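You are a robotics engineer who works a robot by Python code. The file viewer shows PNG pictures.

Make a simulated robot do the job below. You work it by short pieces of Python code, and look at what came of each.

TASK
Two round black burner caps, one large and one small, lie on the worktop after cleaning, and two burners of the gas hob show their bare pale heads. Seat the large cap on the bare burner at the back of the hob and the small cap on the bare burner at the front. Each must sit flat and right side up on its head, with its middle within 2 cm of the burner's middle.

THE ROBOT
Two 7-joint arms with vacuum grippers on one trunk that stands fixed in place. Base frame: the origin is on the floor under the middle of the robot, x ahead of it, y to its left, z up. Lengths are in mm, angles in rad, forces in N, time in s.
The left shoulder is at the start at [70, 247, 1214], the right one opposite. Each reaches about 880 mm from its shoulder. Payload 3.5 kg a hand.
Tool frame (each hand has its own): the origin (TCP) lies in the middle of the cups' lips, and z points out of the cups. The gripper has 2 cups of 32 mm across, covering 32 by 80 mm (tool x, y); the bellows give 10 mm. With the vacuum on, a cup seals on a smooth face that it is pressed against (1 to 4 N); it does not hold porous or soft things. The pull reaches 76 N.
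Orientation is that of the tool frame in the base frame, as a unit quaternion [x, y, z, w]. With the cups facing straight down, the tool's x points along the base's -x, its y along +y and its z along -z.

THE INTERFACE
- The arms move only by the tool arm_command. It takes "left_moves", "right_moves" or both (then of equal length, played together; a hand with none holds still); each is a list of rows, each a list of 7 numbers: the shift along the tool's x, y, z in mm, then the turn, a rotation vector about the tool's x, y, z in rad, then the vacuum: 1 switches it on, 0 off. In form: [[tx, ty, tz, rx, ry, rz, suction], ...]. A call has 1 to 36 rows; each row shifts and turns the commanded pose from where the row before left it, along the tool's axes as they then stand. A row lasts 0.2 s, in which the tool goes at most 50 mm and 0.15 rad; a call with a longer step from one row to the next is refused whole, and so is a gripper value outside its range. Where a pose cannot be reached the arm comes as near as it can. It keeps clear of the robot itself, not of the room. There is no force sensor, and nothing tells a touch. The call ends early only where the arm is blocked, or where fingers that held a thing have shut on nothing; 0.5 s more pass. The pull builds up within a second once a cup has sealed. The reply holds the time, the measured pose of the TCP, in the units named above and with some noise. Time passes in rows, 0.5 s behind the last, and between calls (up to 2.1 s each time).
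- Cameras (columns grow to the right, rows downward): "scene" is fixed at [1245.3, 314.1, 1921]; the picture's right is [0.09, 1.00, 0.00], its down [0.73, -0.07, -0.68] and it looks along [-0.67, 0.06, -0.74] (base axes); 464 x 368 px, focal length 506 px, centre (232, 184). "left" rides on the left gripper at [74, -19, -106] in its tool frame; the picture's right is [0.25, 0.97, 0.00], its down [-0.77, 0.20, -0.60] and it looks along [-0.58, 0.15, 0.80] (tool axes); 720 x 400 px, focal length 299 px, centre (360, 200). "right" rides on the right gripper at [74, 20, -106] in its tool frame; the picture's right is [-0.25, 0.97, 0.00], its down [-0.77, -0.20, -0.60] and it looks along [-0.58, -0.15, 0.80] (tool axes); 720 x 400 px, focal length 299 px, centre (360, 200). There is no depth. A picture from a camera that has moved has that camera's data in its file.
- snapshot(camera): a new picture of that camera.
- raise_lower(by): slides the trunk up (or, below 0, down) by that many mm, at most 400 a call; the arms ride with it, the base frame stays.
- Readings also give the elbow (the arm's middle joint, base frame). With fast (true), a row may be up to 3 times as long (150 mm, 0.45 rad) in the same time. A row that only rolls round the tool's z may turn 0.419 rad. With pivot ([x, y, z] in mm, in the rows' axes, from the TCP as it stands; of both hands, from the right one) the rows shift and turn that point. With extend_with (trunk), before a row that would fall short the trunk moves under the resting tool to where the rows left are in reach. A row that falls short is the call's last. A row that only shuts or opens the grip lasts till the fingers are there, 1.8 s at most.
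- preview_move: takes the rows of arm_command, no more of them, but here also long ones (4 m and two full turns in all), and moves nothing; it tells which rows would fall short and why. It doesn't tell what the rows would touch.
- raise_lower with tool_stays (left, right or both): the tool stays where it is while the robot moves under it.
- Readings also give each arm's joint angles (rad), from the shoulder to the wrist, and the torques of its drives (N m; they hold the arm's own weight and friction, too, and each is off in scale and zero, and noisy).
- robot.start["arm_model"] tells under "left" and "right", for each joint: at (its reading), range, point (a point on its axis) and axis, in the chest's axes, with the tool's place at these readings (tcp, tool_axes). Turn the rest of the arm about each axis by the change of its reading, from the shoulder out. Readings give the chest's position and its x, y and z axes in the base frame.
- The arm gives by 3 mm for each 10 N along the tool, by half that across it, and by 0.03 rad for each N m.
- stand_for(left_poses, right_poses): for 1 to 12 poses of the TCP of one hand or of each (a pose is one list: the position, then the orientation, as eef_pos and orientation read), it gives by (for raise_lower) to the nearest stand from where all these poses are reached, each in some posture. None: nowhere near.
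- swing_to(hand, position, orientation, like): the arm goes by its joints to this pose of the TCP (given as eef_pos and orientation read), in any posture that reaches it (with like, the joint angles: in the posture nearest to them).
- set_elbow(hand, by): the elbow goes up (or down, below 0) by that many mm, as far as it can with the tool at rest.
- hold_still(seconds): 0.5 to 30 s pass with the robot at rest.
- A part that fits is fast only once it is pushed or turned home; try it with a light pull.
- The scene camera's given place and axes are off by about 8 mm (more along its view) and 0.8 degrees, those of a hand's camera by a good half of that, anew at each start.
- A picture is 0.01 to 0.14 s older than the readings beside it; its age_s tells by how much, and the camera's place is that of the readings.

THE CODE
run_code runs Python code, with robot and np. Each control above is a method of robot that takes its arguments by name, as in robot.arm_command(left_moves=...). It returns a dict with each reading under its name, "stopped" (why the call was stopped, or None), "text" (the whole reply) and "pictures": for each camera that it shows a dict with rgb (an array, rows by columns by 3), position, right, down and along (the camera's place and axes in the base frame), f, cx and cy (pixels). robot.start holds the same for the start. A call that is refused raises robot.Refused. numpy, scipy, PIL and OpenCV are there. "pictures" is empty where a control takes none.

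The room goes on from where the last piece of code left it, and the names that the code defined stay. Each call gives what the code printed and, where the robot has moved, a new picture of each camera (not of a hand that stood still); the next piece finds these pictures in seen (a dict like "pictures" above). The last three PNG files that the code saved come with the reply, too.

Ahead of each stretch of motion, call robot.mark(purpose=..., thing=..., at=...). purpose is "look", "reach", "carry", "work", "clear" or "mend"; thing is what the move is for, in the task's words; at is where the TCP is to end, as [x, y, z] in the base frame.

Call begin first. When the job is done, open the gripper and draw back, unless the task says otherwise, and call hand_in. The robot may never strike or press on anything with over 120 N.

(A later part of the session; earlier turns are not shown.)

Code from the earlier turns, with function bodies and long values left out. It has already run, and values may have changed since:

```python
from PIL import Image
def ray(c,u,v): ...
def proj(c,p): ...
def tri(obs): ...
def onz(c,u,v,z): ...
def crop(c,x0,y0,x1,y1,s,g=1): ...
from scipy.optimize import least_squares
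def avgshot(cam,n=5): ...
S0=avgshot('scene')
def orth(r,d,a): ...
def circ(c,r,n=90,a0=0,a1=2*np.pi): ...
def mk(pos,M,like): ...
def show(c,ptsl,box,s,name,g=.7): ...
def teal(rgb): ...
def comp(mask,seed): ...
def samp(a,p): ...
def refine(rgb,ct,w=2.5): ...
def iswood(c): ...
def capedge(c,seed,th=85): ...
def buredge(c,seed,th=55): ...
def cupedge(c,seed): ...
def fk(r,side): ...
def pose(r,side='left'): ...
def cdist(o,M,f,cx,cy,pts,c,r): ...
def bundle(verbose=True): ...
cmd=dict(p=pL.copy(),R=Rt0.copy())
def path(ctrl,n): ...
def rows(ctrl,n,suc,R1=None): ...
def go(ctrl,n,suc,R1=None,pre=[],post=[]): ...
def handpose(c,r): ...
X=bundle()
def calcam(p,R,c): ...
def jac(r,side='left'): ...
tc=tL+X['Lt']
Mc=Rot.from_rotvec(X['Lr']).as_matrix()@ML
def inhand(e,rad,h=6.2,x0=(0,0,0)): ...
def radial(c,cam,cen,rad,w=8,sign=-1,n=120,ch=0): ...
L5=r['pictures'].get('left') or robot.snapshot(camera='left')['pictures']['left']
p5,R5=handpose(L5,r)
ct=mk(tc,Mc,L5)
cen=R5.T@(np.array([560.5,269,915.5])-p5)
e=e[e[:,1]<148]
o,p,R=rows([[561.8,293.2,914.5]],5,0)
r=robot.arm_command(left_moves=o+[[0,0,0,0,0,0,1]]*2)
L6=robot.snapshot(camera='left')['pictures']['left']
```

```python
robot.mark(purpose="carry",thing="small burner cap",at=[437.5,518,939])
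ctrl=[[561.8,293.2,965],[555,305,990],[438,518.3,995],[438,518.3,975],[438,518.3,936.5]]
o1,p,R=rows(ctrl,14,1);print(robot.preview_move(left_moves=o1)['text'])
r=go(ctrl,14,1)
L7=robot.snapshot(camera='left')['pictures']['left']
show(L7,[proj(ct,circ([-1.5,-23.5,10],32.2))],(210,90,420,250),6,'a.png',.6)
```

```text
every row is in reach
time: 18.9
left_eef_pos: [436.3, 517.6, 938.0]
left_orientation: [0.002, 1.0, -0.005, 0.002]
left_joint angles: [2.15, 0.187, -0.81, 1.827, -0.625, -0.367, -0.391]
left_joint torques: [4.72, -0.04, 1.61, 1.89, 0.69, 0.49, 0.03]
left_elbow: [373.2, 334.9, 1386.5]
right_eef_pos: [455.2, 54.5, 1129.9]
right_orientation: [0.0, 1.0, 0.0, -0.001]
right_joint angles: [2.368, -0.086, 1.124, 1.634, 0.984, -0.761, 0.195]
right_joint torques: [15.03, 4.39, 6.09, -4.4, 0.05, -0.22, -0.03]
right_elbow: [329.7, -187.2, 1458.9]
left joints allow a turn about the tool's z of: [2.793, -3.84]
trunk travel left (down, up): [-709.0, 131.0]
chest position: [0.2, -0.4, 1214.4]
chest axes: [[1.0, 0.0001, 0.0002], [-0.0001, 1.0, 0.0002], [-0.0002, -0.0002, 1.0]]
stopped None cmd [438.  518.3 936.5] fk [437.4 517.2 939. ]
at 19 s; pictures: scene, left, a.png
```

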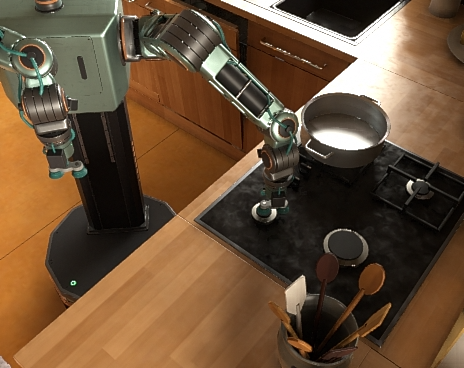

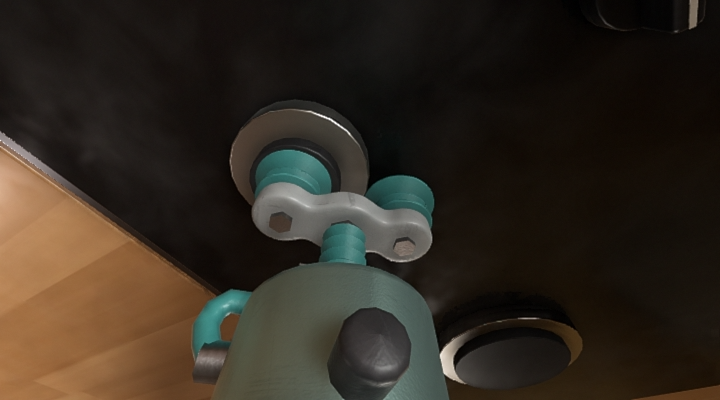

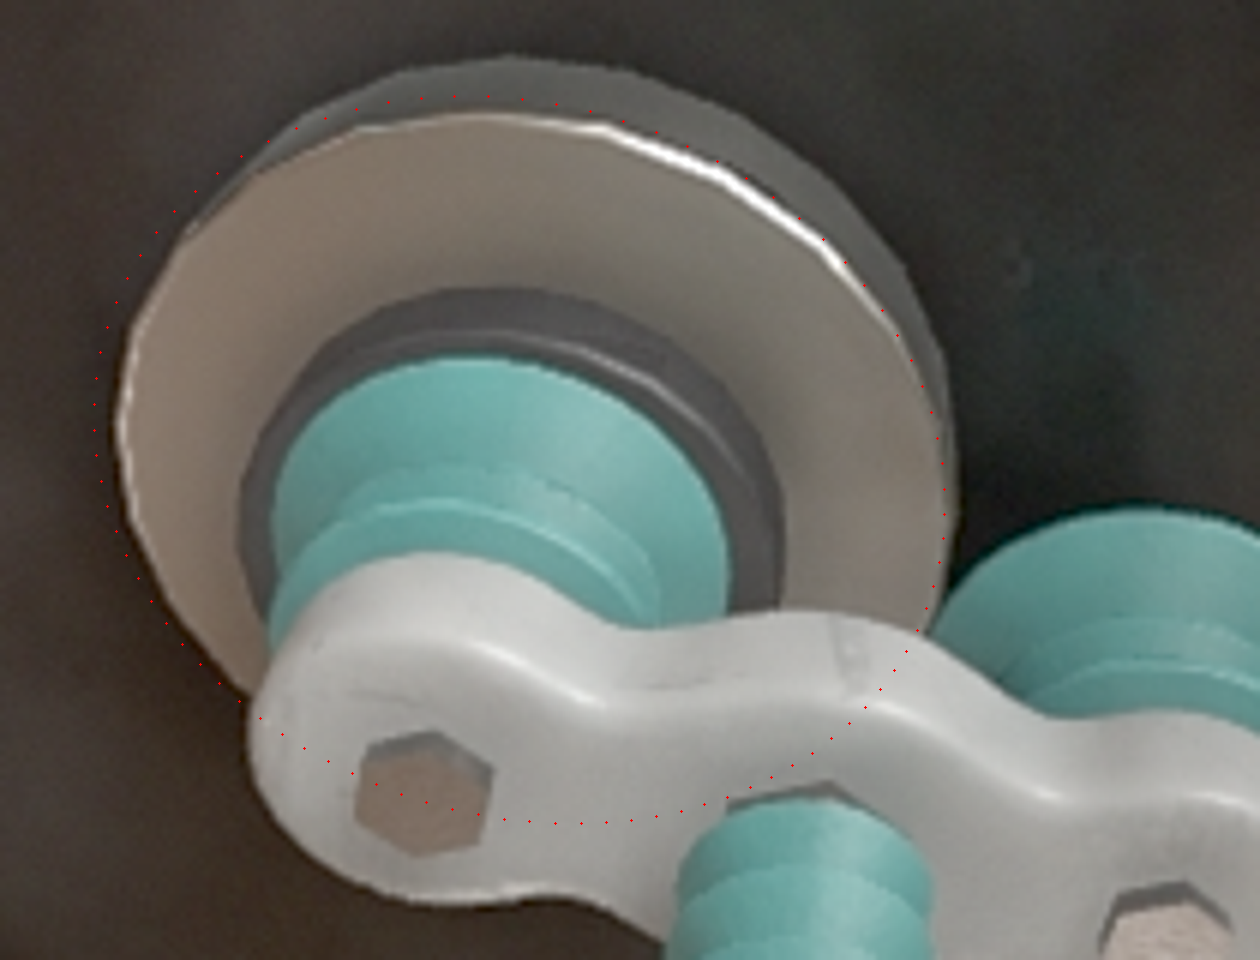

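```python
robot.mark(purpose="clear",thing="small burner cap",at=[425,500,1120])
r=go([[438,518.3,1030],[425,500,1120]],8,0,pre=[[0,0,0,0,0,0,0]]*3)
```

```text
time: 21.7
left_eef_pos: [424.6, 498.0, 1121.4]
left_orientation: [0.0, 1.0, 0.0, -0.001]
left_joint angles: [2.52, -0.005, -0.977, 1.897, -0.707, -0.733, -0.36]
left_joint torques: [17.18, -4.55, -4.43, -6.19, -0.12, 0.07, -0.05]
left_elbow: [291.8, 271.8, 1493.6]
right_eef_pos: [455.6, 55.0, 1129.5]
right_orientation: [0.0, 1.0, 0.0, -0.002]
right_joint angles: [2.368, -0.086, 1.124, 1.634, 0.984, -0.761, 0.195]
right_joint torques: [14.72, 4.87, 5.97, -3.98, -0.03, -0.11, 0.0]
right_elbow: [329.7, -187.2, 1458.9]
left joints allow a turn about the tool's z of: [2.793, -3.665]
trunk travel left (down, up): [-709.0, 131.0]
chest position: [0.6, -0.1, 1214.3]
chest axes: [[1.0, 0.0, -0.0001], [0.0, 1.0, 0.0], [0.0001, 0.0, 1.0]]
stopped None cmd [ 425.  500. 1120.] fk [ 425.4  498.1 1122.8]
at 22 s; pictures: scene, left
```

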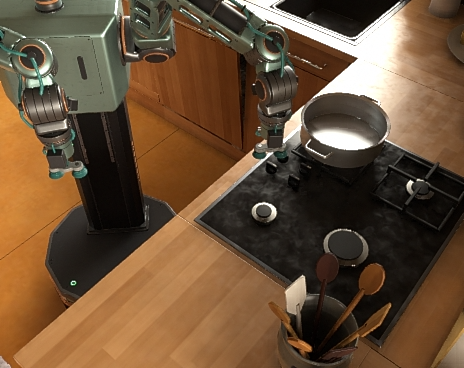

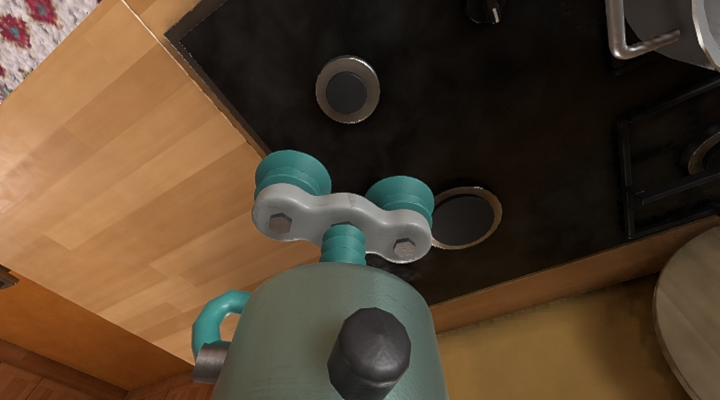

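```python
L8=avgshot('left',3);S8=avgshot('scene',3);p8,R8=handpose(L8,r);c8=calcam(p8,R8,L8);M8=orth(c8['right'],c8['down'],c8['along']);o8=c8['position'];pl=[]
for b,k in [('front','small'),('back','large')]:
    zb=X['zb'][0];out=[]
    for rad,sg,zs in [(X[b][2],-1,(zb,zb)),(X[k][2],1,(zb+1,zb+7))]:
        e,g=radial(L8,c8,[*X[b][:2],zs[1]],rad,w=4,sign=sg);e=e[(g>6)&((e[:,0]>440)|(b=='front'))];pl.append(e)
        s=least_squares(lambda x:np.minimum(*[cdist(o8,M8,299,360,200,e,[*x,z],rad) for z in zs]),X[b][:2],loss='soft_l1',f_scale=.5);out.append(s.x)
    print(b,out[0].round(1),k,out[1].round(1),'off',np.linalg.norm(out[0]-out[1]).round(1))
show(L8,pl,(290,40,520,260),5,'a.png',.6)
Image.fromarray(np.hstack([np.array(crop(S0,220,80,464,368,3,.7)),np.array(crop(S8,220,80,464,368,3,.7))])).save('b.png')
```

```text
cam pose [ 423.5  498.5 1121.6] read [ 424.6  498.  1121.4] fk [ 425.4  498.1 1122.8] [-0.0018  0.0042  0.0004]
front [438.  494.9] small [438.  493.3] off 1.6
back [561.3 674. ] large [559.2 673.2] off 2.2
at 22 s; pictures: a.png, b.png
```

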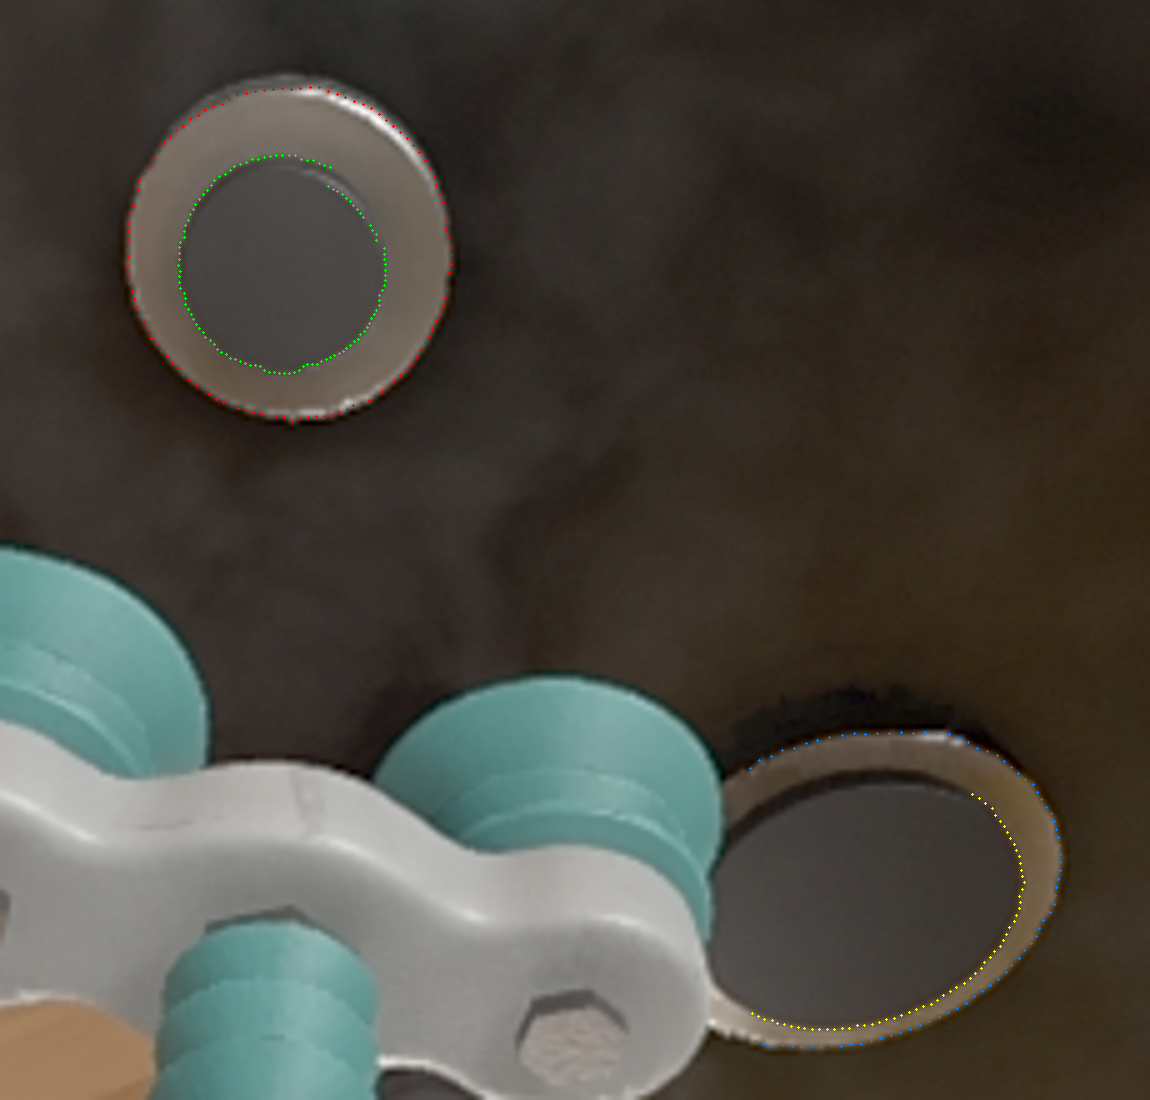

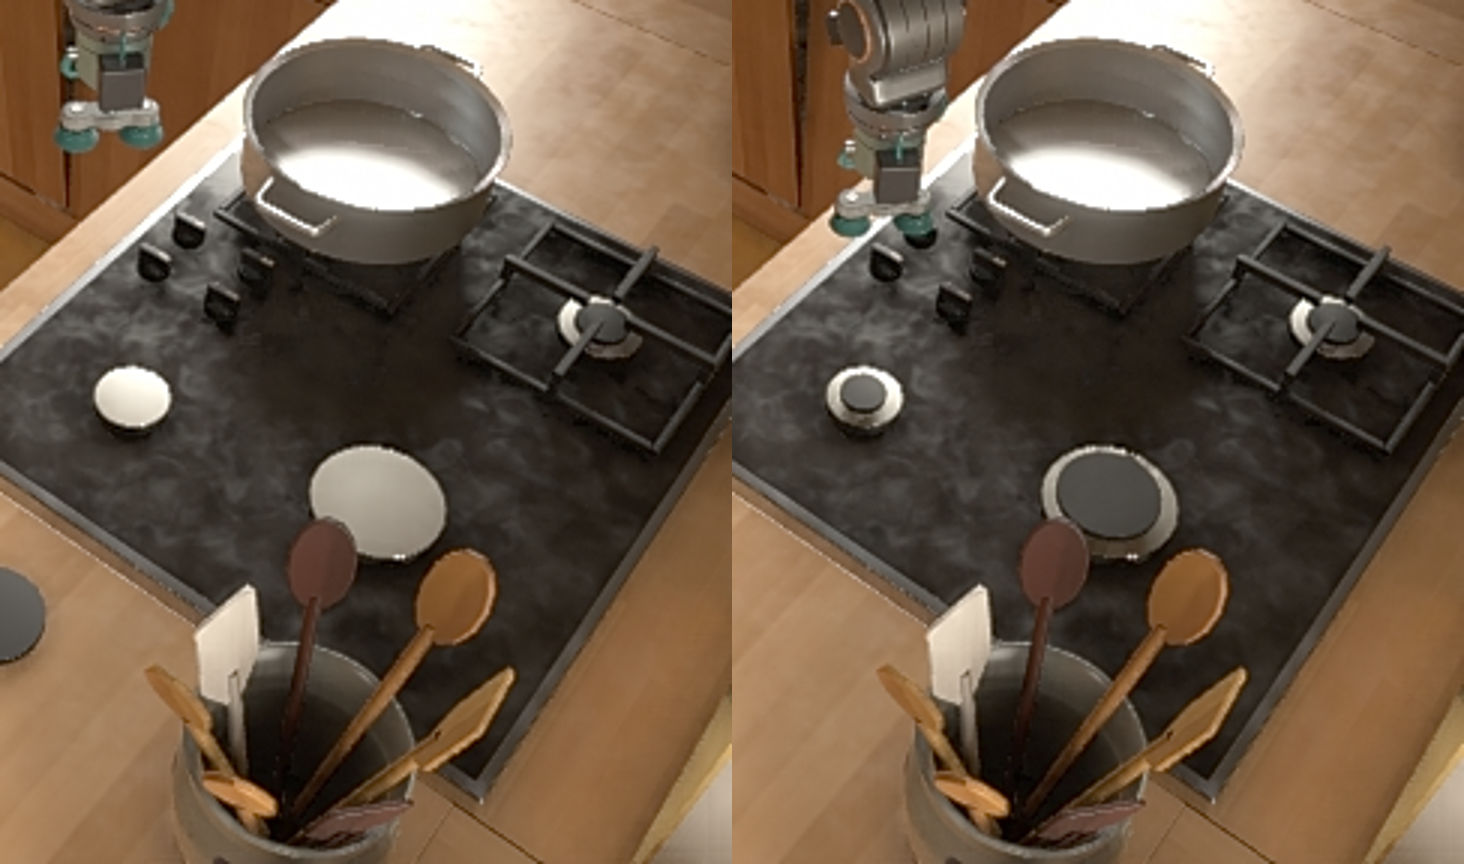

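Request:
hand_in()

```text
Handed in.
```

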